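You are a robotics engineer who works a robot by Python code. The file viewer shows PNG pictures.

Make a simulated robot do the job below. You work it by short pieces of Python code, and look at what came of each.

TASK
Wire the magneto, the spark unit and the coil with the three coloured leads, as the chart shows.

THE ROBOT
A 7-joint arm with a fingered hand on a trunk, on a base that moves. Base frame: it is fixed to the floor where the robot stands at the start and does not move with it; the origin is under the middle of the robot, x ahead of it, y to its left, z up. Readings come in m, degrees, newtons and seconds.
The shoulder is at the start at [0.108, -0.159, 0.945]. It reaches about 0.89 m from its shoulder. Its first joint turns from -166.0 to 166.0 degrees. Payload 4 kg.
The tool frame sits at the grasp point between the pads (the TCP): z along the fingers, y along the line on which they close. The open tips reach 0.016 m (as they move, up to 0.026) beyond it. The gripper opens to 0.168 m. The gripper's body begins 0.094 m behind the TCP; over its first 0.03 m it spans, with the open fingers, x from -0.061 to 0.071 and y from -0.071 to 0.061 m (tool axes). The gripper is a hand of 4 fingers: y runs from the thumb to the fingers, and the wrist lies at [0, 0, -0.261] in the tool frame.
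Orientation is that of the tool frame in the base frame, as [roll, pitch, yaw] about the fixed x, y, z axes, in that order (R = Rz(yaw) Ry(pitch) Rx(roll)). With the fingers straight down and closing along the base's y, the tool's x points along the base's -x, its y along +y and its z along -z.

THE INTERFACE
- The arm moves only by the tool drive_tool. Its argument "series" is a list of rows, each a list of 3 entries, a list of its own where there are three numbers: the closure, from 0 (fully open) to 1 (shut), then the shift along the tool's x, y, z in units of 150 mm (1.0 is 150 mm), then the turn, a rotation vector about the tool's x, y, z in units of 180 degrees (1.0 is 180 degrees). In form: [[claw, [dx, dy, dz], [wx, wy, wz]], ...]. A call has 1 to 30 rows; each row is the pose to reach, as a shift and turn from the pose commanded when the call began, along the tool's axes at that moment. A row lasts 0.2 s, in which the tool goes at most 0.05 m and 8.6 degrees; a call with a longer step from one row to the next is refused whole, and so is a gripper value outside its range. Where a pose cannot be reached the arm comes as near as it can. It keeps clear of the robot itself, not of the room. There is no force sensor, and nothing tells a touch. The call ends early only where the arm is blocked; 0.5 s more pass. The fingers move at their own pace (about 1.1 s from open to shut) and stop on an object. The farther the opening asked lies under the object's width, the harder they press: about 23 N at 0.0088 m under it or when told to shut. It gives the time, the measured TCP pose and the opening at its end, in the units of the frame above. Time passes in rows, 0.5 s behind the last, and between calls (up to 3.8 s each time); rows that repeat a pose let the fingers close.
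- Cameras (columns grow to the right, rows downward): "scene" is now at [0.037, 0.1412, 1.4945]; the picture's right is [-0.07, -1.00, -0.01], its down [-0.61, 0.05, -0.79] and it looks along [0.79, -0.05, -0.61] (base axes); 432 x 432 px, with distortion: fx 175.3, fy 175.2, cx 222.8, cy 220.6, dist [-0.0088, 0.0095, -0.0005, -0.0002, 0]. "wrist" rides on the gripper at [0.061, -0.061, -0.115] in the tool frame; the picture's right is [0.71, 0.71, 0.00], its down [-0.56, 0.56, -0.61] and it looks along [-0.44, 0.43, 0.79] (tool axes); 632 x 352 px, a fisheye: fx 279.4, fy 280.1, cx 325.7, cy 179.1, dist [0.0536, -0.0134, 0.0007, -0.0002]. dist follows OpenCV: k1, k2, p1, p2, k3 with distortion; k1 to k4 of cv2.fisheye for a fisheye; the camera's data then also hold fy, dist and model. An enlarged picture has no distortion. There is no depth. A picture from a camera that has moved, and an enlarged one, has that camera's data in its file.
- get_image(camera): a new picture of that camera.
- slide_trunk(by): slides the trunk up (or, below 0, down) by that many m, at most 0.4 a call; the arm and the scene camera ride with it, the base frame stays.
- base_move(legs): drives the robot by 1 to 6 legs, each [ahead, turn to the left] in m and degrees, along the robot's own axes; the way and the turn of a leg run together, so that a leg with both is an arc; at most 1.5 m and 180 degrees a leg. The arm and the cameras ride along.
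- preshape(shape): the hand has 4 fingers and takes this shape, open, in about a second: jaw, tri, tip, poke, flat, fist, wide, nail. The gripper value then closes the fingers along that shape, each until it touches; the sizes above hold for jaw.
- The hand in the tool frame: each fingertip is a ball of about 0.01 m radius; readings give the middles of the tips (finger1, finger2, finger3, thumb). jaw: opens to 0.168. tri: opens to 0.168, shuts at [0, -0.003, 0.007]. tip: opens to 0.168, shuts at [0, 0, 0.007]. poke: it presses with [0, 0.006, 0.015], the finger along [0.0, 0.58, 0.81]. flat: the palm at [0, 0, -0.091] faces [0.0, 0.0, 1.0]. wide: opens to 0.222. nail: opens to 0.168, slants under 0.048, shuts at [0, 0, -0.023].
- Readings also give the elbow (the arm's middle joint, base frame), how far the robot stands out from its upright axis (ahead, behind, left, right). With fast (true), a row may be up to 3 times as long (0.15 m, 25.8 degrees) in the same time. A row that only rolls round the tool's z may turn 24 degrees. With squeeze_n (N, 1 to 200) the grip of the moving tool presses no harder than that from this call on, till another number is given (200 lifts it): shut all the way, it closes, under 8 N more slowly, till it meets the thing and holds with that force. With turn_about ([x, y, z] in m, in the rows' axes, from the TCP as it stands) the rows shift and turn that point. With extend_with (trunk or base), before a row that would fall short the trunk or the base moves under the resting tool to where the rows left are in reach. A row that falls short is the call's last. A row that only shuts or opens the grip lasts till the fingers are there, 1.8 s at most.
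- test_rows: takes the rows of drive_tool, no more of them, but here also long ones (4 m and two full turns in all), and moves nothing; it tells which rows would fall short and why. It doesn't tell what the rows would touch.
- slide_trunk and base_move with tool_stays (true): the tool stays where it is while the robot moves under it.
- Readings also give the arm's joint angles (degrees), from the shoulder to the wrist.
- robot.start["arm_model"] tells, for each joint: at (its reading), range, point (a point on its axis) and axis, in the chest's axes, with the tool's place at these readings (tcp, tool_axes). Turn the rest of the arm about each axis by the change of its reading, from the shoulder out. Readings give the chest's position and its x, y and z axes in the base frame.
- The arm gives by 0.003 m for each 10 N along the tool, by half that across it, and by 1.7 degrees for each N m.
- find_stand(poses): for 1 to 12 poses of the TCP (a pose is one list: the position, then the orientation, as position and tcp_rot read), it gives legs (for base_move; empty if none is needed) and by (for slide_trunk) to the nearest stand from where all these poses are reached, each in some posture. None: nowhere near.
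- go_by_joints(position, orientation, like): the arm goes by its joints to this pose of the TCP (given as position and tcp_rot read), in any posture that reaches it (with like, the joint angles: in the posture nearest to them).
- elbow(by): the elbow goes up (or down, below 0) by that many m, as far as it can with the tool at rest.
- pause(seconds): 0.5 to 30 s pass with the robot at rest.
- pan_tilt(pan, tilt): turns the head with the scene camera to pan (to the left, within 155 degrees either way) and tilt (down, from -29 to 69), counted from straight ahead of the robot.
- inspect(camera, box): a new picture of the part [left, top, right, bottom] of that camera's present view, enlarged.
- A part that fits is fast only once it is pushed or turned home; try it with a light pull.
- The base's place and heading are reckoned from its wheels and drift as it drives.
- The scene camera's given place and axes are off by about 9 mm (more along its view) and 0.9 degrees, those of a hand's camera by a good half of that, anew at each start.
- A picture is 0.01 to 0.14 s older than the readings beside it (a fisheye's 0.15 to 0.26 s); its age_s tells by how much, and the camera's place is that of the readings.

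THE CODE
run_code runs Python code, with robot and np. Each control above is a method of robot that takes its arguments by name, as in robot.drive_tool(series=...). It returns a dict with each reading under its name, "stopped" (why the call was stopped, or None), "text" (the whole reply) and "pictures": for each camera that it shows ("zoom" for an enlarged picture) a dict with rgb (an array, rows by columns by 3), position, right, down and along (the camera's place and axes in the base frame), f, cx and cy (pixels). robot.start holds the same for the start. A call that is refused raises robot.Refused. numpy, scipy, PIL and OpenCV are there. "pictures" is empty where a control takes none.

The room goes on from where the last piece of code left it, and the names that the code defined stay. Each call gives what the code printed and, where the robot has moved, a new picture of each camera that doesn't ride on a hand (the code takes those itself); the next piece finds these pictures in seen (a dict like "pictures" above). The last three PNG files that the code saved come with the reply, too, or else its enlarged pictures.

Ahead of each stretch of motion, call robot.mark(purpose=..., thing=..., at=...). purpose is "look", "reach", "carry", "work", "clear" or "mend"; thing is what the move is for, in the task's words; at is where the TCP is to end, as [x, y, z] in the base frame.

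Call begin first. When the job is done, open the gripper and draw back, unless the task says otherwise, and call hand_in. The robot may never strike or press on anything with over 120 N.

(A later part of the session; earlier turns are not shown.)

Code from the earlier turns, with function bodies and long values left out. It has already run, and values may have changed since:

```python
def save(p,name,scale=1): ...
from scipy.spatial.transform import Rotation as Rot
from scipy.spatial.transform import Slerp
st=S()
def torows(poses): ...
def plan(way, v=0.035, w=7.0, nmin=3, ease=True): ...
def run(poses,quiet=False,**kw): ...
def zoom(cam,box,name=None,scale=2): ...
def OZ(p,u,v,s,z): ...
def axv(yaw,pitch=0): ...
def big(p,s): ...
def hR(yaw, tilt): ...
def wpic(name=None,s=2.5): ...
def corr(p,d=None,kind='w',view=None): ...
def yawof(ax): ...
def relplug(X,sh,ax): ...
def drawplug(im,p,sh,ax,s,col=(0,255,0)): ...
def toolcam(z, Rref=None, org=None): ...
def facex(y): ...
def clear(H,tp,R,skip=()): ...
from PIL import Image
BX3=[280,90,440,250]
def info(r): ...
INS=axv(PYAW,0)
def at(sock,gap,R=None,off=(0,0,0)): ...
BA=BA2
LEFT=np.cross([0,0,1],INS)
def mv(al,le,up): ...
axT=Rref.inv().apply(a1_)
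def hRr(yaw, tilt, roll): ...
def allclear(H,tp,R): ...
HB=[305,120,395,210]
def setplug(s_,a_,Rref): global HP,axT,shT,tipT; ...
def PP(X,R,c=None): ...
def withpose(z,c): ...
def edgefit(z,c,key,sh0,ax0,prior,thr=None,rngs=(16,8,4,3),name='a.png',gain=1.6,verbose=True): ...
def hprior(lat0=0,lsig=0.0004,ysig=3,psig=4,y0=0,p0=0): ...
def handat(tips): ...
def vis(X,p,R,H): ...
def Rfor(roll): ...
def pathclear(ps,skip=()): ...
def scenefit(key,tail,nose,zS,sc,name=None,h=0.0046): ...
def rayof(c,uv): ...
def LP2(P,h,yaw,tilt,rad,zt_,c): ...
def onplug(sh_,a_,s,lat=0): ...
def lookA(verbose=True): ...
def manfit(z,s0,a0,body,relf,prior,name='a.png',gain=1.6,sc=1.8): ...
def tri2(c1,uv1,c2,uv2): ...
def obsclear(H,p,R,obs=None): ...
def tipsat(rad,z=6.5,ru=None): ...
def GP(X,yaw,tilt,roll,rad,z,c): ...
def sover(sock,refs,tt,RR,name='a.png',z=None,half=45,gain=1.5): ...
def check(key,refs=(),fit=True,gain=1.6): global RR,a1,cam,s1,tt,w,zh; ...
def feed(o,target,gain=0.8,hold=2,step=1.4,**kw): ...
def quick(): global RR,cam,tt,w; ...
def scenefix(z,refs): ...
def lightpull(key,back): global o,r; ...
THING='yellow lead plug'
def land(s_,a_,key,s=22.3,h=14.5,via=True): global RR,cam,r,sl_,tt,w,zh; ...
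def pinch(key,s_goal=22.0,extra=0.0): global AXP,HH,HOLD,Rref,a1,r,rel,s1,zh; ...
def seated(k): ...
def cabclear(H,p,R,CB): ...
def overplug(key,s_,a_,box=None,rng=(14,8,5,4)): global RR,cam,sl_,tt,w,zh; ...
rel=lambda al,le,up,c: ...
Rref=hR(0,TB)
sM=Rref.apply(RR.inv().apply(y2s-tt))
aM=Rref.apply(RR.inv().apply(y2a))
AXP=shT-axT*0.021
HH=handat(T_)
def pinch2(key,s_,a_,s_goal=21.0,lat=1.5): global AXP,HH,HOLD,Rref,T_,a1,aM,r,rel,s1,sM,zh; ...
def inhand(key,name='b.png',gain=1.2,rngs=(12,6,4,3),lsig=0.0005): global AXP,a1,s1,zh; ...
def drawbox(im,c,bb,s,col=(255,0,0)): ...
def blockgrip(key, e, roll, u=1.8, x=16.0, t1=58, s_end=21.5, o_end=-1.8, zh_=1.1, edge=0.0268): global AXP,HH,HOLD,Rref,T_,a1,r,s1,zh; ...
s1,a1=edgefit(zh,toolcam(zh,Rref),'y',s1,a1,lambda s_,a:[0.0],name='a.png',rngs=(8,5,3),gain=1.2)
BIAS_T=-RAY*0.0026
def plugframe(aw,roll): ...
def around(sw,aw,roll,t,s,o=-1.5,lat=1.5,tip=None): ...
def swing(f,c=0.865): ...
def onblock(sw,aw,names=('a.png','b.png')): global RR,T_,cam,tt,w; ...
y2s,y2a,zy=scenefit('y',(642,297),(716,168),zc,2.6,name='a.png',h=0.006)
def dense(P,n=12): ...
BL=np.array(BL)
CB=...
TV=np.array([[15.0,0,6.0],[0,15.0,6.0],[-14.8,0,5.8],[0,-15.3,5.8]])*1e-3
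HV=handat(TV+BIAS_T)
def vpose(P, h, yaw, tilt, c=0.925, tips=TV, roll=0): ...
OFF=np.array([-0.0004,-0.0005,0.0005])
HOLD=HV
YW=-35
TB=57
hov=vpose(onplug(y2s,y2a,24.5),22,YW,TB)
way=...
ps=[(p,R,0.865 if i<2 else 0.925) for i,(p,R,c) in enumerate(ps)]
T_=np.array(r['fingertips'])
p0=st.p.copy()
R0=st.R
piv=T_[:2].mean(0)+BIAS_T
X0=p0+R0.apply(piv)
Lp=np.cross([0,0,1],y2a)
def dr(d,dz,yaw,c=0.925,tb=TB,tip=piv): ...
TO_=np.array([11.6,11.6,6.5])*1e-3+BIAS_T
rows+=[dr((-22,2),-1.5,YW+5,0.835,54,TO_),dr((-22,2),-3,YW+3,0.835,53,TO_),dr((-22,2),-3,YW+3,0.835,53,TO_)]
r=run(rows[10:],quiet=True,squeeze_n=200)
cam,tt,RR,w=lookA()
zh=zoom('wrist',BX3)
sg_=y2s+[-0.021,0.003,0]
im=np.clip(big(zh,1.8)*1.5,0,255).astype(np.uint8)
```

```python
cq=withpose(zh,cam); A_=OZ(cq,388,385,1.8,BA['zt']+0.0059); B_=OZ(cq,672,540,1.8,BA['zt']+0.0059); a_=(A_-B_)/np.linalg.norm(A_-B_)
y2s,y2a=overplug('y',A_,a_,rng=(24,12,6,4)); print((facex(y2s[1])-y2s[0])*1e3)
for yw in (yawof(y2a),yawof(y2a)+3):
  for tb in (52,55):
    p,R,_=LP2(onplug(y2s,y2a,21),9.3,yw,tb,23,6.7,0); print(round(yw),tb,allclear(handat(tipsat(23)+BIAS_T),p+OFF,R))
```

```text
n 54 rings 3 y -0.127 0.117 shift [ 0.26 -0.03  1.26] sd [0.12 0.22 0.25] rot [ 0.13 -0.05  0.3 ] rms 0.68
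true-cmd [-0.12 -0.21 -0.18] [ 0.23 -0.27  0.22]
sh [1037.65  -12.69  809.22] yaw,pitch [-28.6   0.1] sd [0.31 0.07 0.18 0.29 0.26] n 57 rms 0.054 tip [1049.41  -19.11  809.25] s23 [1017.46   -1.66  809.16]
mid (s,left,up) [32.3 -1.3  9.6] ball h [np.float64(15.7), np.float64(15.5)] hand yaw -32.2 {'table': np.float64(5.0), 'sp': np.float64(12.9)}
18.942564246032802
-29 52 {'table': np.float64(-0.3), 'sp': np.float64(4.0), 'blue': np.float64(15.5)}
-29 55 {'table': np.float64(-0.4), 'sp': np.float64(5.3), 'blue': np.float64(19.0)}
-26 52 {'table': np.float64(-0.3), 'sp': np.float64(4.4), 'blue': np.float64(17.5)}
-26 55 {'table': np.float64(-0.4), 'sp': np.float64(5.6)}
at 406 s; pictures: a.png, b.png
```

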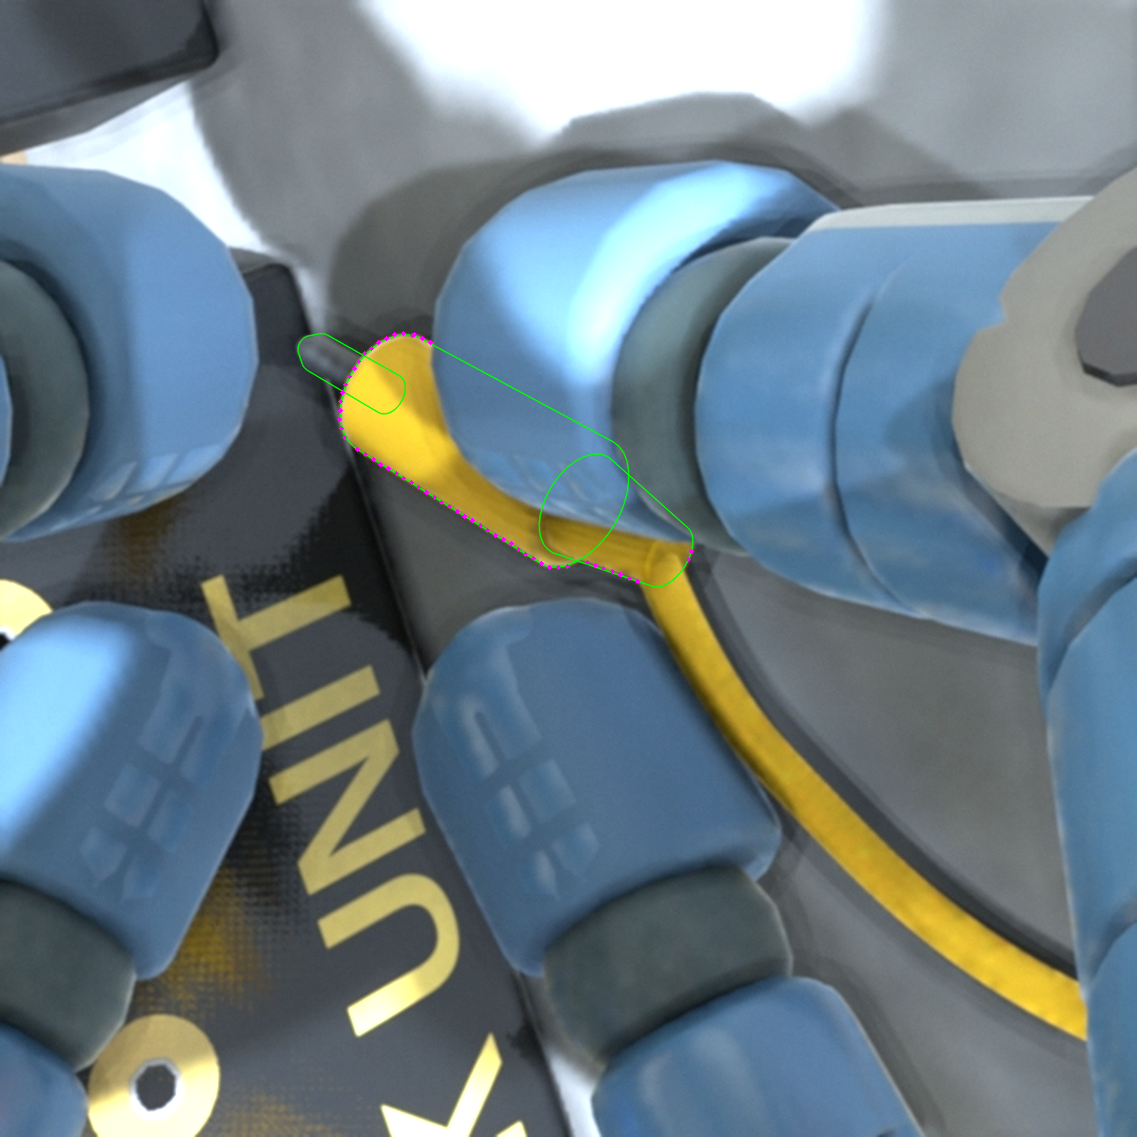

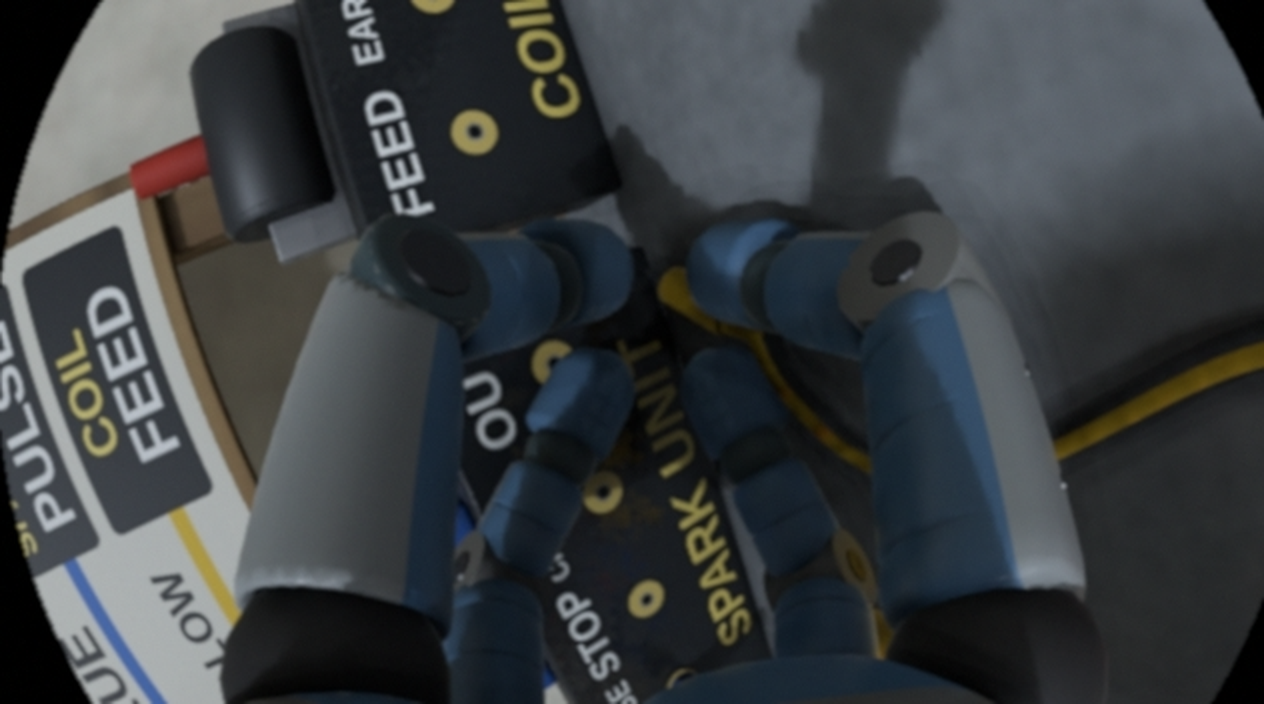

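```python
def pinch3(key,s_,a_,s_goal=21.7,lat=1.5,lift=True):
    global r,s1,a1,Rref,zh,AXP,HH,HOLD,rel,T_,sM,aM
    e=tt-st.p; R0=hR(YW,TB); a0=axv(YW,0); L0=np.cross([0,0,1],a0); tip=np.array([0.0116,0.0116,0.007]); h0=relplug(tt+RR.apply(tip),s_,a_)[2]
    P=onplug(s_,a_,s_goal-0.4,lat); P[2]=s_[2]; pb=P-R0.apply(tip)-np.array([e[0],e[1],max(e[2],0.0003)]); pn=st.p.copy()
    rel=lambda al,le,up,c:(pb+(a0*al+L0*le+np.array([0,0,up]))*1e-3,R0,c)
    first=rel(0,0,min(h0,8),0.835); n=int(np.ceil(np.linalg.norm(first[0]-pn)/0.005)); sq=Slerp([0,1],Rot.concatenate([st.R,R0]))
    rows=[(pn+(first[0]-pn)*(i+1)/n,sq((i+1)/n),0.835) for i in range(n-1)]+[rel(0,0,6.2,0.835),rel(0,0,2.8,0.84),rel(0,0,0.3,0.858),rel(0,0,-1.2,0.858)]
    r=run(rows,quiet=True,squeeze_n=200); info(r)
    r=run([rel(0,0,-2.5,0.89),rel(0,0,-3.2,0.918)],quiet=True,squeeze_n=4); info(r)
    Rref=hR(0,TB); sM,aM=np.array([16.5,-2.0,-16.8])*1e-3,axv(-0.3,0)
    try:
        s_,a_=overplug(key,s_,a_); sM=Rref.apply(RR.inv().apply(s_-tt)); aM=Rref.apply(RR.inv().apply(a_)); print('on mat',sM*1e3,yawof(aM))
    except Exception as e: print('no mat fit',e)
    robot.mark(purpose='carry',thing=THING,at=list(rel(-3,0,10.3,0)[0]))
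    r=run([rel(-b,0,u-3.2,0.918) for b,u in ((0,1.7),(0,3.9),(0.5,6.7),(1.5,10.3),(3,13.5),(3,13.5))],quiet=True); info(r)
    zh=zoom('wrist',HB); T_=np.array(r['fingertips'])
    try:
        s1,a1=edgefit(zh,toolcam(zh,Rref),key,sM,aM,hprior((sM-aM*0.023)[1],0.0006,1,1.5,yawof(aM),0),name='b.png',rngs=(24,12,6,4,3),gain=1.2)
        setplug(s1,a1,Rref); AXP=shT-axT*0.021; HH=handat(T_+BIAS_T); HOLD=np.vstack([HH,HP]); print('s,lat,o',relplug(Rref.apply(T_[:2].mean(0)),s1,a1).round(1),'half-gap',round(np.linalg.norm(T_[0]-T_[1])*500,2))
    except Exception as e: print('no fit',e)
YW=-28.6; TB=53
robot.mark(purpose='reach',thing=THING,at=list(LP2(onplug(y2s,y2a,20),9.3,YW,TB,18.3,5.5,0)[0]))
pinch3('y',y2s,y2a)
```

```text
407.3 err [0.2 0.1 2.3] rot [-0.1 -0.1 -0.2] w 0.0236 h [ 9.   9.  31.3 32.7] [[20.1, 0.2, 6.0], [0.0, 19.7, 6.6], [-20.8, 0.2, 7.4], [-0.1, -22.1, 6.6]]
412.6 err [ 0.4 -1.1  2.3] rot [-0.1 -0.2 -0.1] w 0.0211 h [ 8.7  8.1 28.3 28.1] [[17.5, 0.2, 5.6], [0.4, 18.0, 6.0], [-14.3, -0.5, 3.6], [-0.3, -15.8, 5.2]]
n 41 rings 3 y -0.12 0.113 shift [-0.18 -1.04  0.73] sd [0.14 0.23 0.25] rot [ 0.1   0.12 -0.05] rms 0.51
true-cmd [ 0.25 -0.21  2.7 ] [ 0.04 -0.11 -0.07]
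sh [1037.67  -12.96  809.21] yaw,pitch [-28.9   0.2] sd [0.29 0.09 0.16 0.34 0.27] n 55 rms 0.094 tip [1049.4   -19.44  809.25] s23 [1017.54   -1.84  809.14]
mid (s,left,up) [19.9  1.9  2.8] ball h [np.float64(9.2), np.float64(8.6)] hand yaw -28.8 {'table': np.float64(-1.7), 'sp': np.float64(9.9), 'blue': np.float64(19.8)}
on mat [ 16.8325  -1.9209 -16.5415] -0.25046491173126323
416.4 err [-0.2 -0.2 -0.2] rot [-0.1  0.  -0.2] w 0.0211 h [19.8 19.1 39.3 39.1] [[17.5, 0.2, 5.6], [0.4, 18.0, 6.0], [-14.3, -0.5, 3.6], [-0.3, -15.8, 5.2]]
sh [ 16.88  -1.85 -16.63] yaw,pitch [-0.3  1. ] sd [0.41 0.3  0.27 0.47 0.49] n 102 rms 0.042 tip [ 30.28  -1.92 -16.4 ] s23 [ -6.12  -1.74 -17.01]
s,lat,o [19.9  1.9  2.9] half-gap 12.34
at 417 s; pictures: scene, a.png, b.png
```

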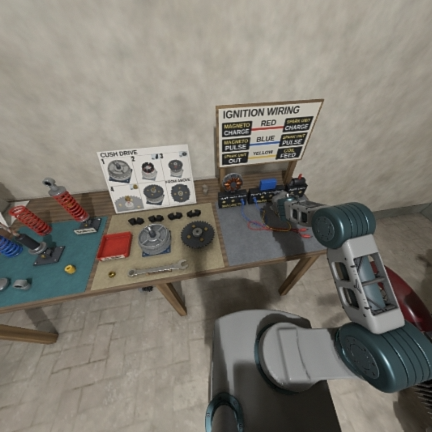

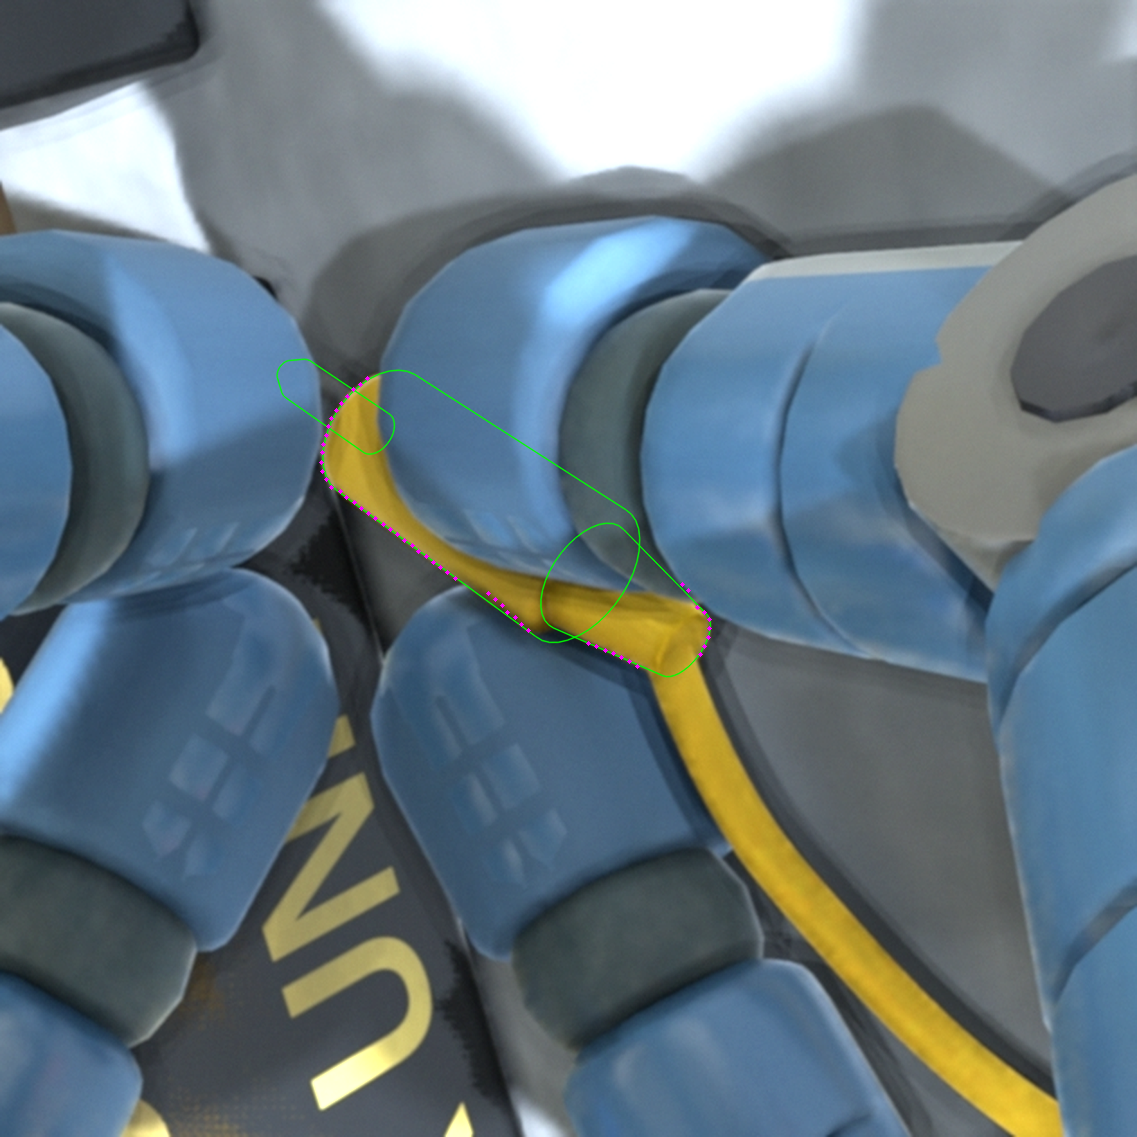

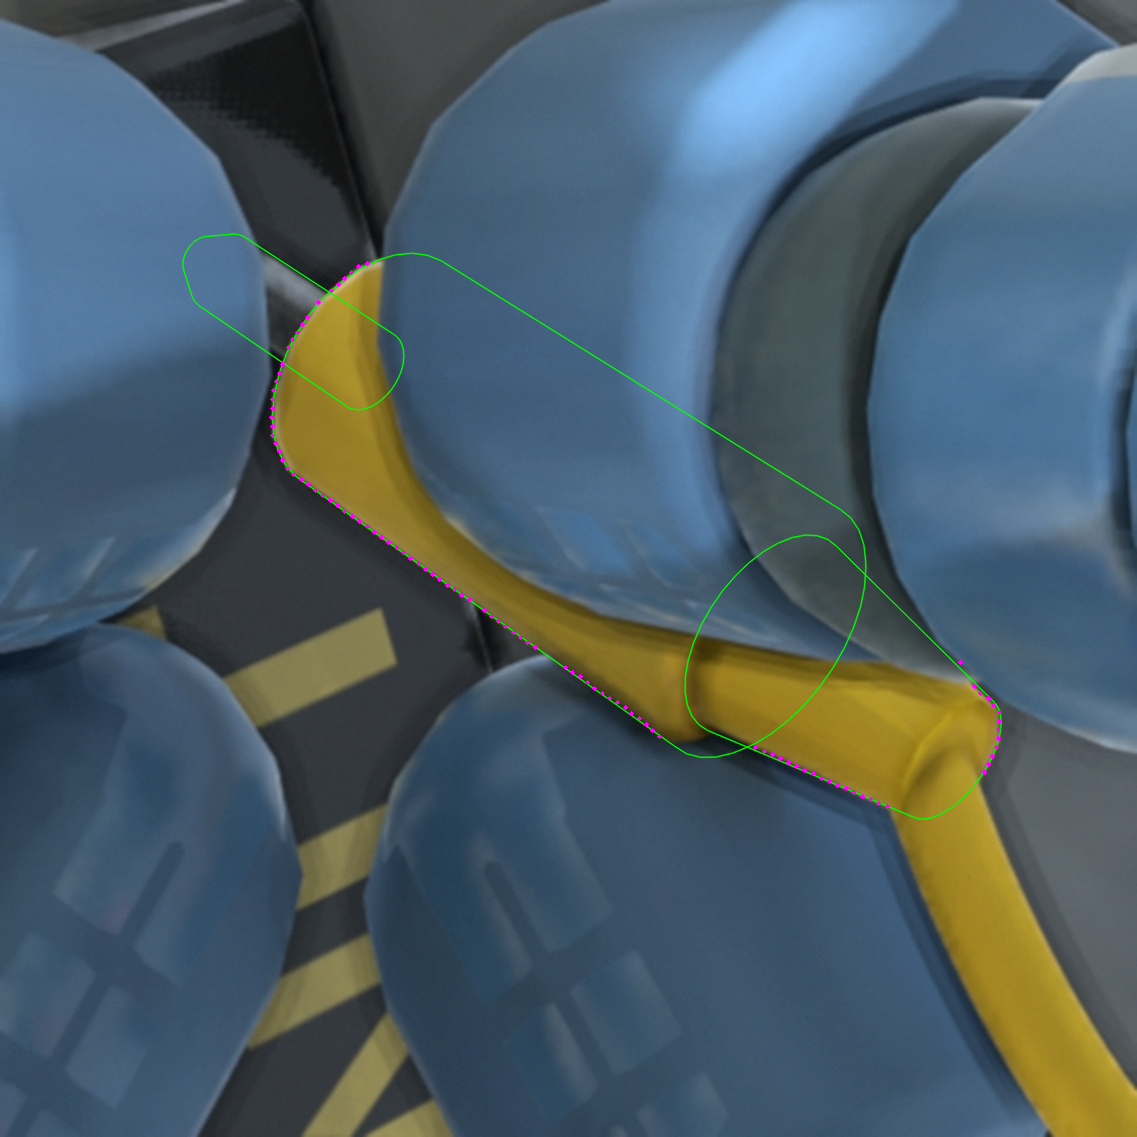

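```python
SK='cF'; ROLL=-24; Rins=Rfor(ROLL); print(allclear(HH,at(SK,-0.006,Rins),Rins),vis(BA['L'][SK],at(SK,0.002,Rins),Rins,HH))
pre=at(SK,0.003)+[0.0005,0.0002,-0.0001]; X0=st.p+st.R.apply(AXP); sl=Slerp([0,1],Rot.concatenate([st.R,Rins]))
way=[PP(X0+[-0.010,-0.022,0.016],sl(0.4)),(pre-INS*0.016+LEFT*0.004,sl(0.95),st.c),(pre-INS*0.006,Rins,st.c)]
ps=plan(way,v=0.011,w=6); ps+=[(pre-INS*d,Rins,st.c) for d in (0.004,0.002,0.0007,0,0,0)]; print(len(ps),pathclear(ps)); assert pathclear(ps)[0]>2 and robot.test_rows(series=torows(ps))['text'].startswith('every')
robot.mark(purpose='carry',thing='yellow lead plug to coil FEED',at=list(pre))
r=run(ps,quiet=True); info(r); SOFF=[0.45,1.0]
o=check('y',gain=1.1)
```

```text
{'coilbox': np.float64(3.6), 'coil': np.float64(14.8)} 6.4
17 (np.float64(2.4), 'coilbox', 14)
422.1 err [-0.3 -1.2  0.2] rot [ 0.1 -0.1 -0.3] w 0.0156 h [44.3 53.6 68.3 60.9] [[16.6, -0.5, 6.2], [0.4, 16.9, 5.9], [-12.4, 0.0, 4.5], [0.3, -14.4, 5.2]]
sh [ 17.99  -1.94 -17.41] yaw,pitch [-0.4  0.9] sd [0.26 0.22 0.21 0.33 0.37] n 53 rms 0.031 tip [ 31.39  -2.04 -17.19] s23 [ -5.01  -1.76 -17.79]
n 21 rings 1 y -0.139 0.027 shift [0.4  1.23 0.33] sd [0.37 0.17 0.28] rot [ 0.11  0.13 -0.14] rms 0.77
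true-cmd [-0.45  0.88  0.11] [ 0.28  0.11 -0.43]
tip along,left,up [-1.86  1.15 -0.81] yaw,pitch err -0.6 -0.2
at 422 s; pictures: scene, b.png, a.png
```

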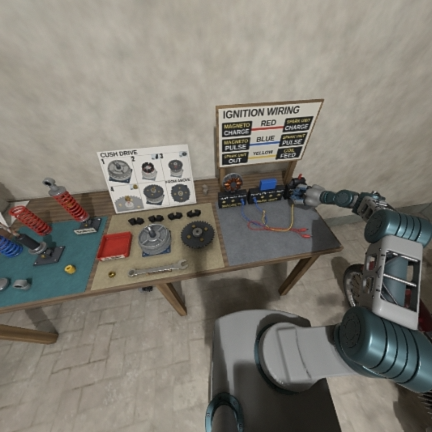

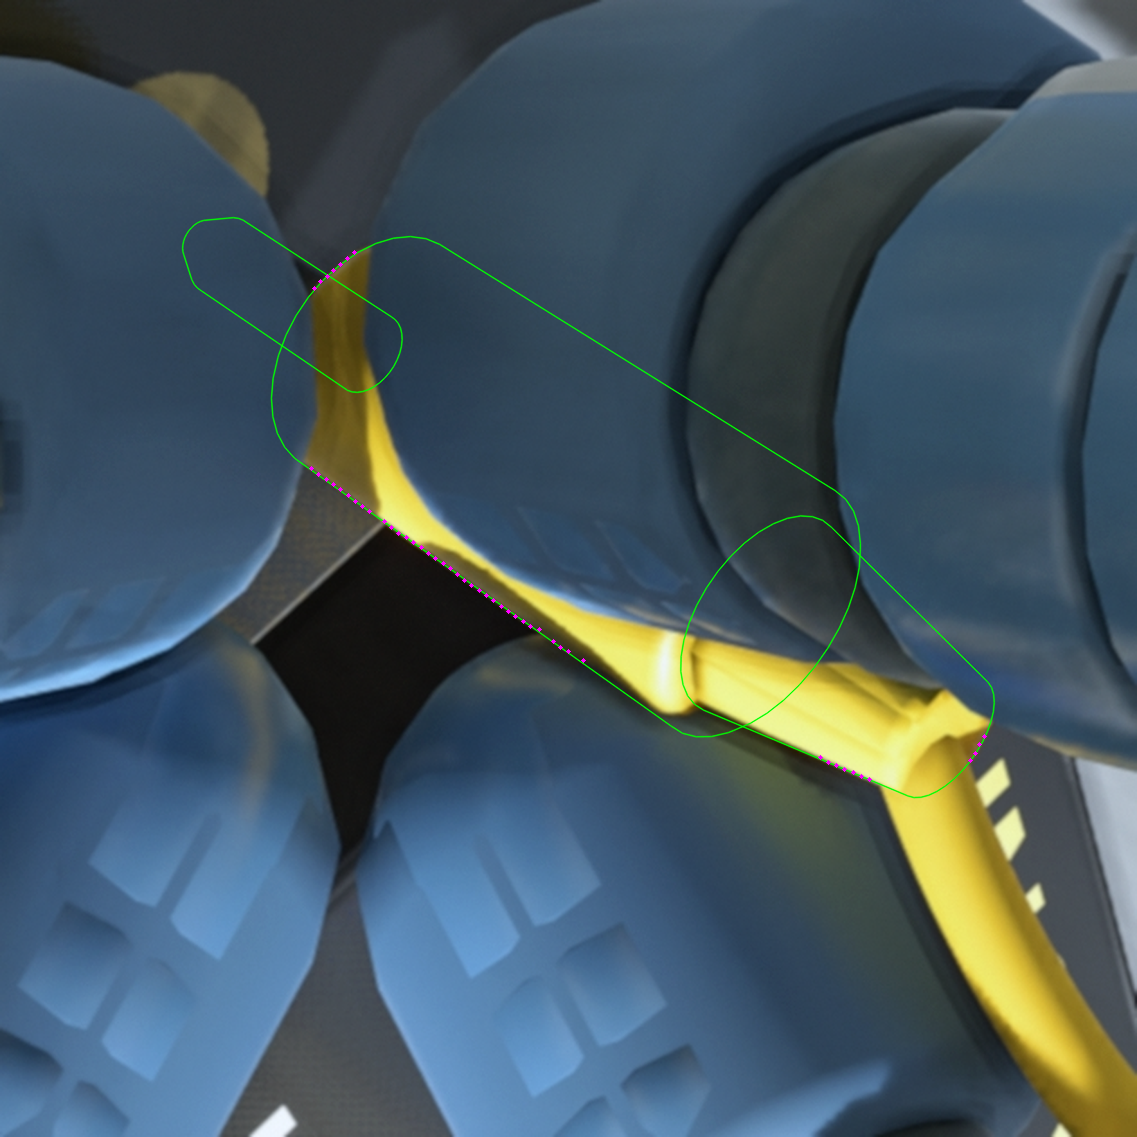

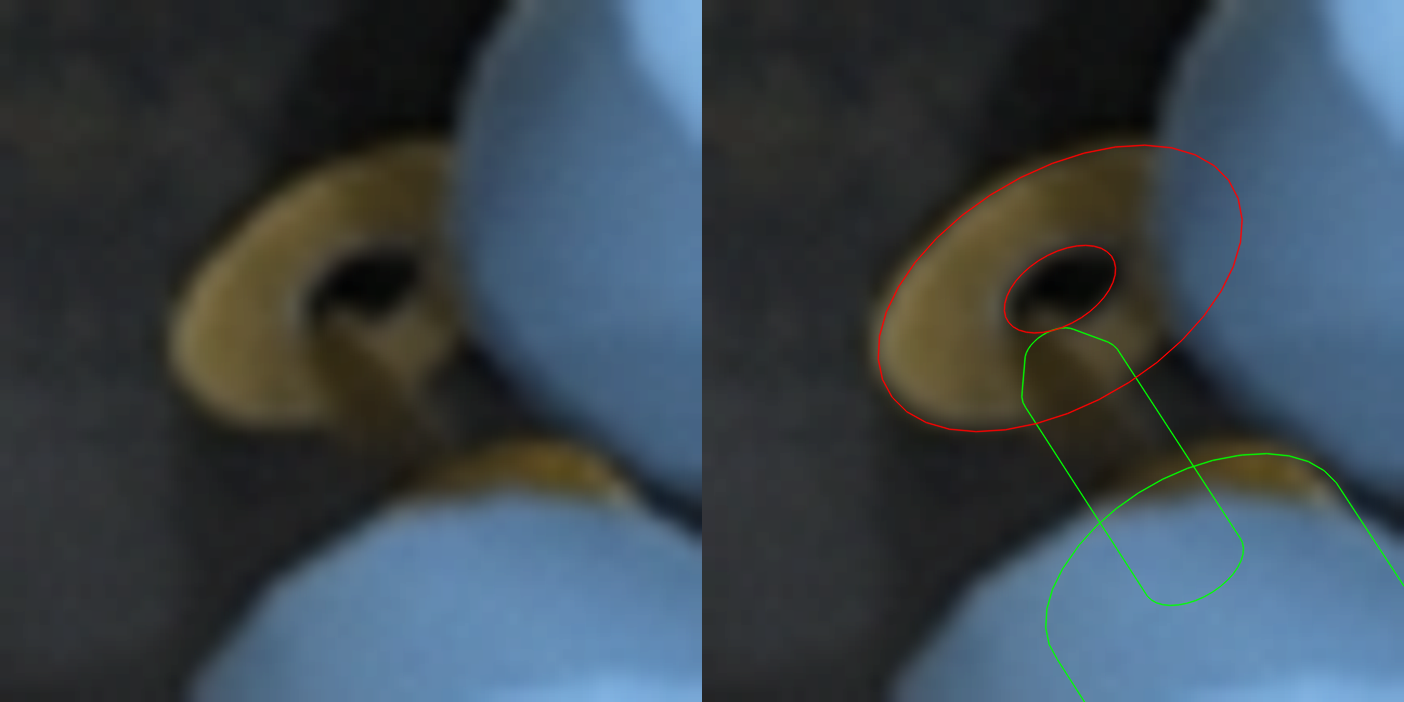

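```python
robot.mark(purpose='work',thing='yellow lead plug into coil FEED',at=list(st.p+mv(15.5,-0.5,0.9)))
def nudge(al,le,up,hold=2,n=1):
    global r
    p0=st.p.copy(); r=run([(p0+mv(al,le,up)*(i+1)/n,st.R,st.c) for i in range(n)]+[(p0+mv(al,le,up),st.R,st.c)]*hold,quiet=True); info(r)
nudge(0.3,-0.5,0.9); o=check('y',gain=1.1)
```

```text
423.2 err [-1.1 -0.5 -1. ] rot [ 0.2 -0.1 -0.3] w 0.0149 h [43.5 53.2 70.  60.3] [[16.2, 0.1, 7.4], [0.2, 16.9, 6.3], [-16.3, 0.4, 6.4], [0.5, -15.7, 6.0]]
Traceback (most recent call last):
  File "code155", line 31, in <lambda>
    x0=x.copy(); so=least_squares(lambda d:f(x0+d-1),np.ones(5),diff_step=1e-2); x=x0+so.x-1
                                           ~^^^^^^^^
  File "code155", line 29, in f
    s_,a=x[:3]*1e-3,axv(*x[3:]); e=udist(c,s_,a,U)*mm; e=np.sign(e)*gg*np.sqrt(np.log1p((e/gg)**2))
                                   ~~~~~^^^^^^^^^^
  File "code98", line 14, in udist
    b,rl,_=parts(sh,ax); return np.minimum(sdist(c,b,uv),sdist(c,rl,uv))
                                           ~~~~~^^^^^^^^
  File "code51", line 11, in sdist
    E=ConvexHull(projN(p,pts3)).equations; return (uv@E[:,:2].T+E[:,2]).max(1)
                                                   ~~^~~~~~~~~~
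ValueError: matmul: Input operand 1 has a mismatch in its core dimension 0, with gufunc signature (n?,k),(k,m?)->(n?,m?) (size 2 is different from 0)
at 423 s; pictures: scene, 1072_zoom.png
```

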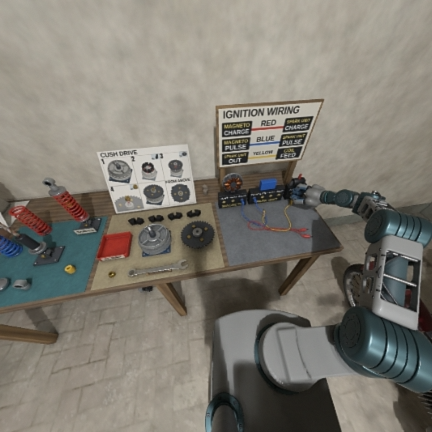

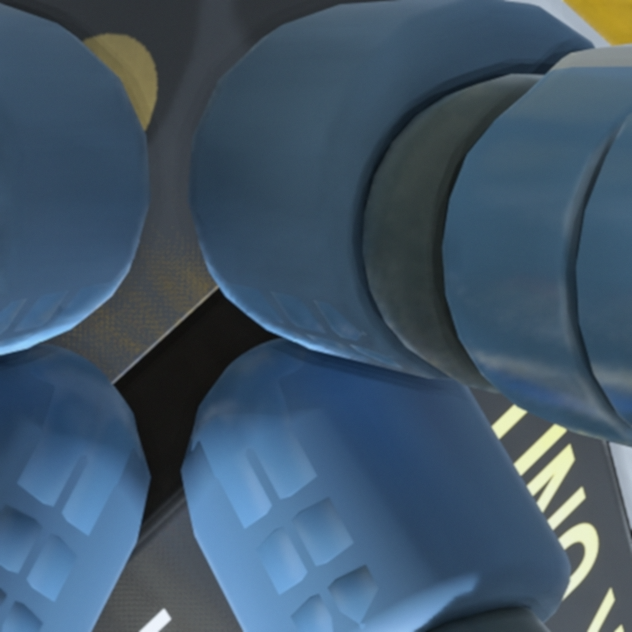

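```python
zS=zoom('scene',[240,185,330,275],'a.png',2.8); w=wpic('b.png',2.2); zc=zoom('scene',[280,185,315,220],'c.png',2.6)
```

```text
at 423 s; pictures: a.png, b.png, c.png
```

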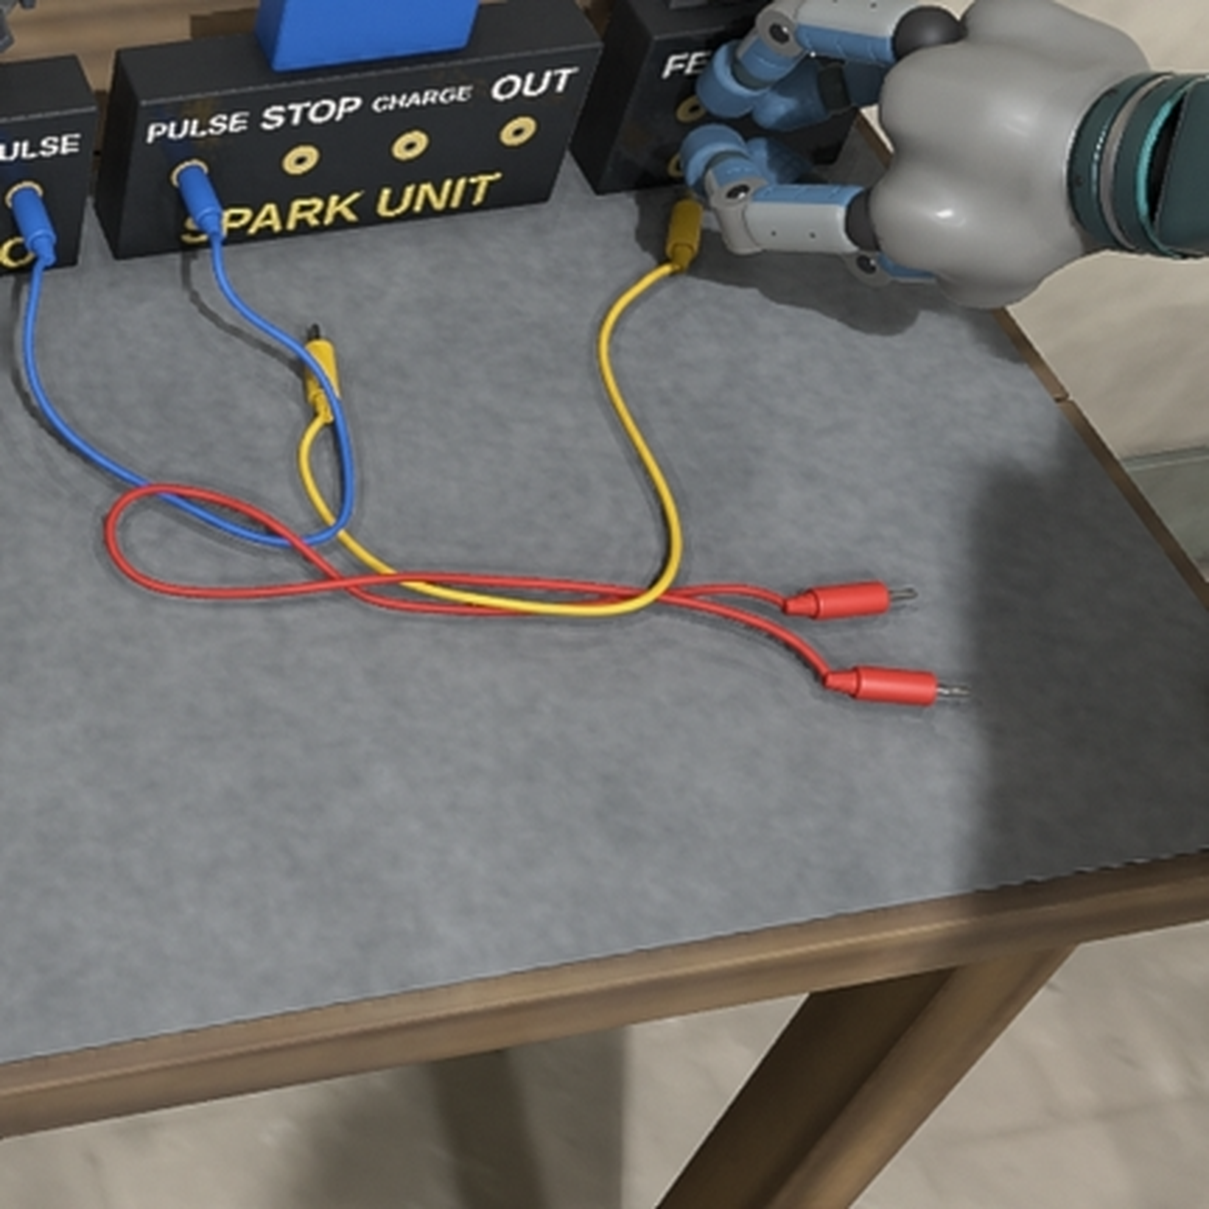

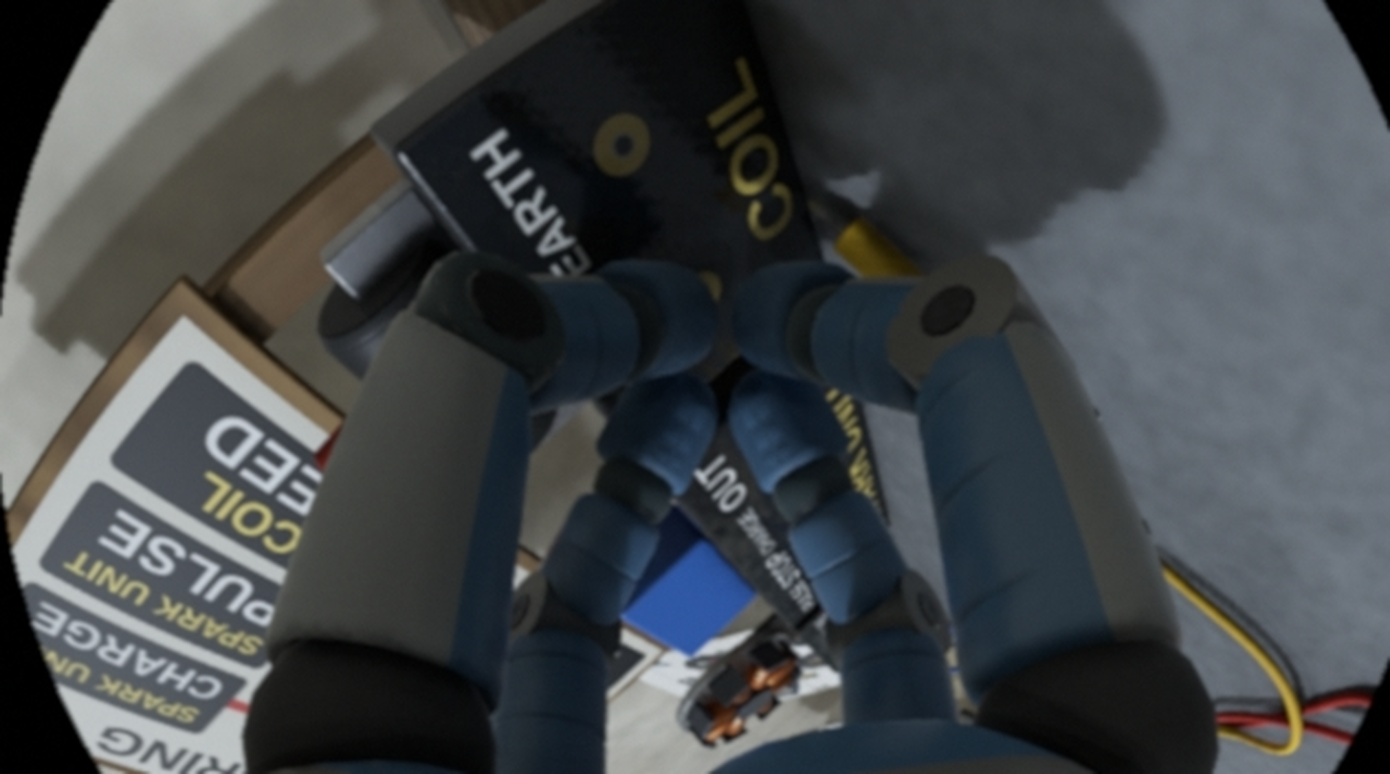

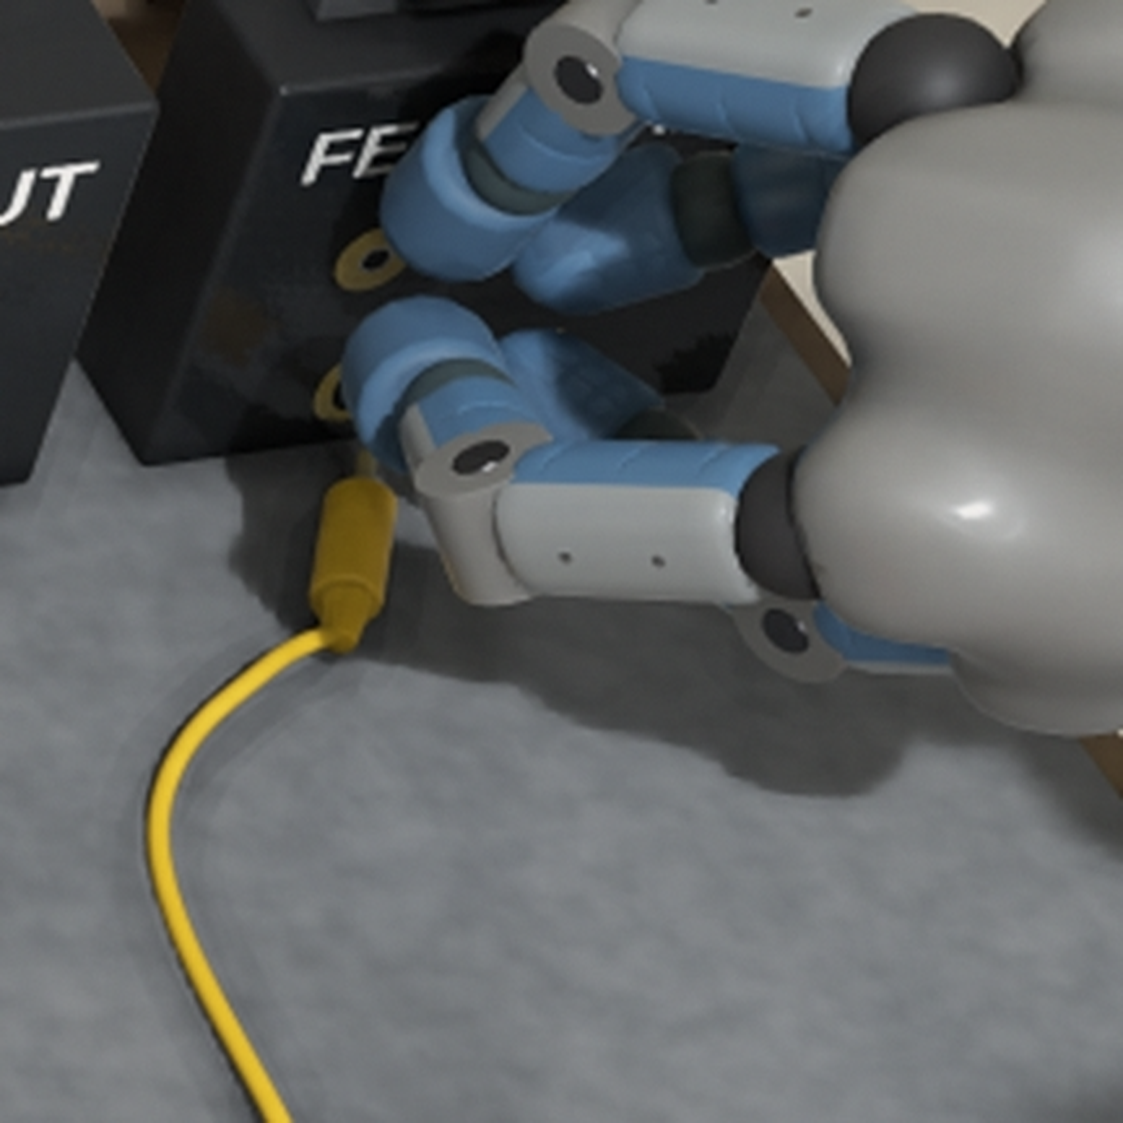

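```python
y2s,y2a,zy=scenefit('y',(340,648),(363,482),zc,2.6,name='c.png',h=0.006); print((facex(y2s[1])-y2s[0])*1e3)
c_=corr(zc,kind='s',view='s8'); CB=np.array([OZ(c_,u,v,2.6,BA['zt']+0.002) for u,v in [(320,638),(285,655),(245,683),(205,718),(175,760),(158,820),(166,890),(195,970),(235,1050),(275,1120)]])
YW=yawof(y2a); OFF=np.array([-0.0003,-0.0003,0.0005]); HOLD=None
for tb in (50,53,55):
    p,R,_=LP2(onplug(y2s,y2a,19),9.3,YW,tb,23,6.7,0); H=handat(tipsat(23)+BIAS_T); print(tb,allclear(H,p+OFF,R),cabclear(H,p+OFF,R,CB))
TB=53; hov=LP2(onplug(y2s,y2a,22),14.5,YW,TB,23.3,6.7,0.835); X0=st.p.copy()
way=[(X0+mv(-11,2,-3),hRr(-6,53,-18),0.89),(LP2(onplug(y2s,y2a,24),27,YW,TB,23.3,6.7,0.835)[0],hRr(YW+4,TB,-3),0.835),hov]
ps=plan(way,v=0.009,w=6.5); cl=[min(allclear(handat(tipsat(max(16,10+84*(1-c)))+BIAS_T),p,R).items(),key=lambda a:a[1]) for p,R,c in ps]; print(cl)
assert robot.test_rows(series=torows(ps))['text'].startswith('every') and min(c[1] for c in cl)>2.5
robot.mark(purpose='mend',thing=THING,at=list(LP2(onplug(y2s,y2a,18),9.3,YW,TB,18.3,5.5,0)[0]))
r=run(ps+[ps[-1]]*2,quiet=True,squeeze_n=200); info(r)
y2s,y2a=overplug('y',y2s,y2a)
```

```text
sh [1035.04  -77.38  809.19] yaw,pitch [-31.2  -0.1] sd [0.22 0.18 0.2  0.23 0.24] n 34 rms 0.136 tip [1046.5   -84.32  809.16] s23 [1015.38  -65.45  809.24]
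20.293358612568426
50 {'table': np.float64(-0.2), 'sp': np.float64(4.9), 'coilbox': np.float64(2.2)} 6.4
53 {'table': np.float64(-0.3), 'sp': np.float64(8.1), 'coilbox': np.float64(3.4)} 5.9
55 {'table': np.float64(-0.4), 'sp': np.float64(10.4), 'coilbox': np.float64(4.2)} 5.4
Traceback (most recent call last):
  File "code251", line 8, in <module>
    ps=plan(way,v=0.009,w=6.5); cl=[min(allclear(handat(tipsat(max(16,10+84*(1-c)))+BIAS_T),p,R).items(),key=lambda a:a[1]) for p,R,c in ps]; print(cl)
                                    ~~~^^^^^^^^^^^^^^^^^^^^^^^^^^^^^^^^^^^^^^^^^^^^^^^^^^^^^^^^^^^^^^^^^^^^^^^^^^^^^^^^^^^^
ValueError: min() iterable argument is empty
at 423 s; pictures: c.png
```

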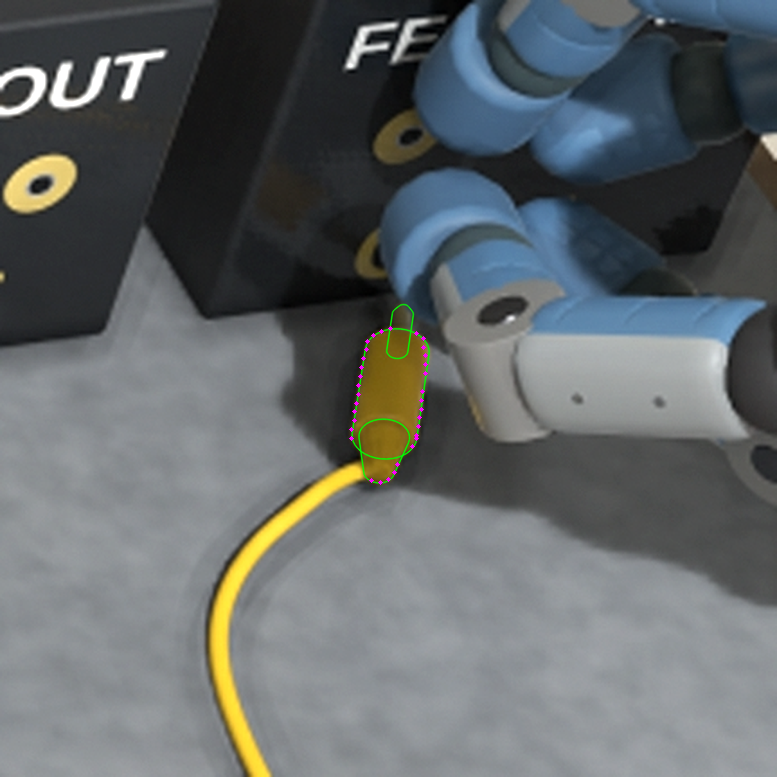

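```python
def hand_c(c): return handat(tipsat(max(16,10+84*(1-c)))+BIAS_T)
cl=[clear(hand_c(c),p,R) for p,R,c in ps]; print(cl)
assert robot.test_rows(series=torows(ps))['text'].startswith('every') and min(c[0] for c in cl)>2.5
robot.mark(purpose='mend',thing=THING,at=list(LP2(onplug(y2s,y2a,18),9.3,YW,TB,18.3,5.5,0)[0]))
r=run(ps+[ps[-1]]*2,quiet=True,squeeze_n=200); info(r)
y2s,y2a=overplug('y',y2s,y2a)
```

```text
[(np.float64(14.1), 'coilbox'), (np.float64(20.2), 'coilbox'), (np.float64(19.2), 'coilbox'), (np.float64(16.3), 'coilbox'), (np.float64(12.8), 'coilbox'), (np.float64(9.3), 'coilbox'), (np.float64(6.7), 'coilbox'), (np.float64(5.5), 'coilbox'), (np.float64(4.1), 'table')]
425.5 err [ 0.2  0.2 -1.7] rot [-0.   0.2  0. ] w 0.0285 h [12.5 11.6 38.3 38.4] [[23.1, 0.2, 6.5], [0.1, 23.6, 7.4], [-23.2, 0.5, 6.5], [0.1, -22.5, 6.3]]
n 32 rings 3 y -0.139 0.067 shift [ 0.04 -0.96  0.97] sd [0.18 0.25 0.29] rot [0.08 0.19 0.14] rms 0.49
true-cmd [ 0.29 -0.21 -0.99] [0.18 0.33 0.12]
sh [1035.2   -77.75  809.13] yaw,pitch [-31.3   0. ] sd [0.26 0.09 0.16 0.31 0.27] n 61 rms 0.054 tip [1046.65  -84.71  809.14] s23 [1015.54  -65.82  809.11]
mid (s,left,up) [21.9  0.8  6.8] ball h [np.float64(13.2), np.float64(12.4)] hand yaw -31.1 {'table': np.float64(1.9), 'sp': np.float64(10.3), 'coilbox': np.float64(3.0)}
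at 426 s; pictures: scene, a.png, b.png
```

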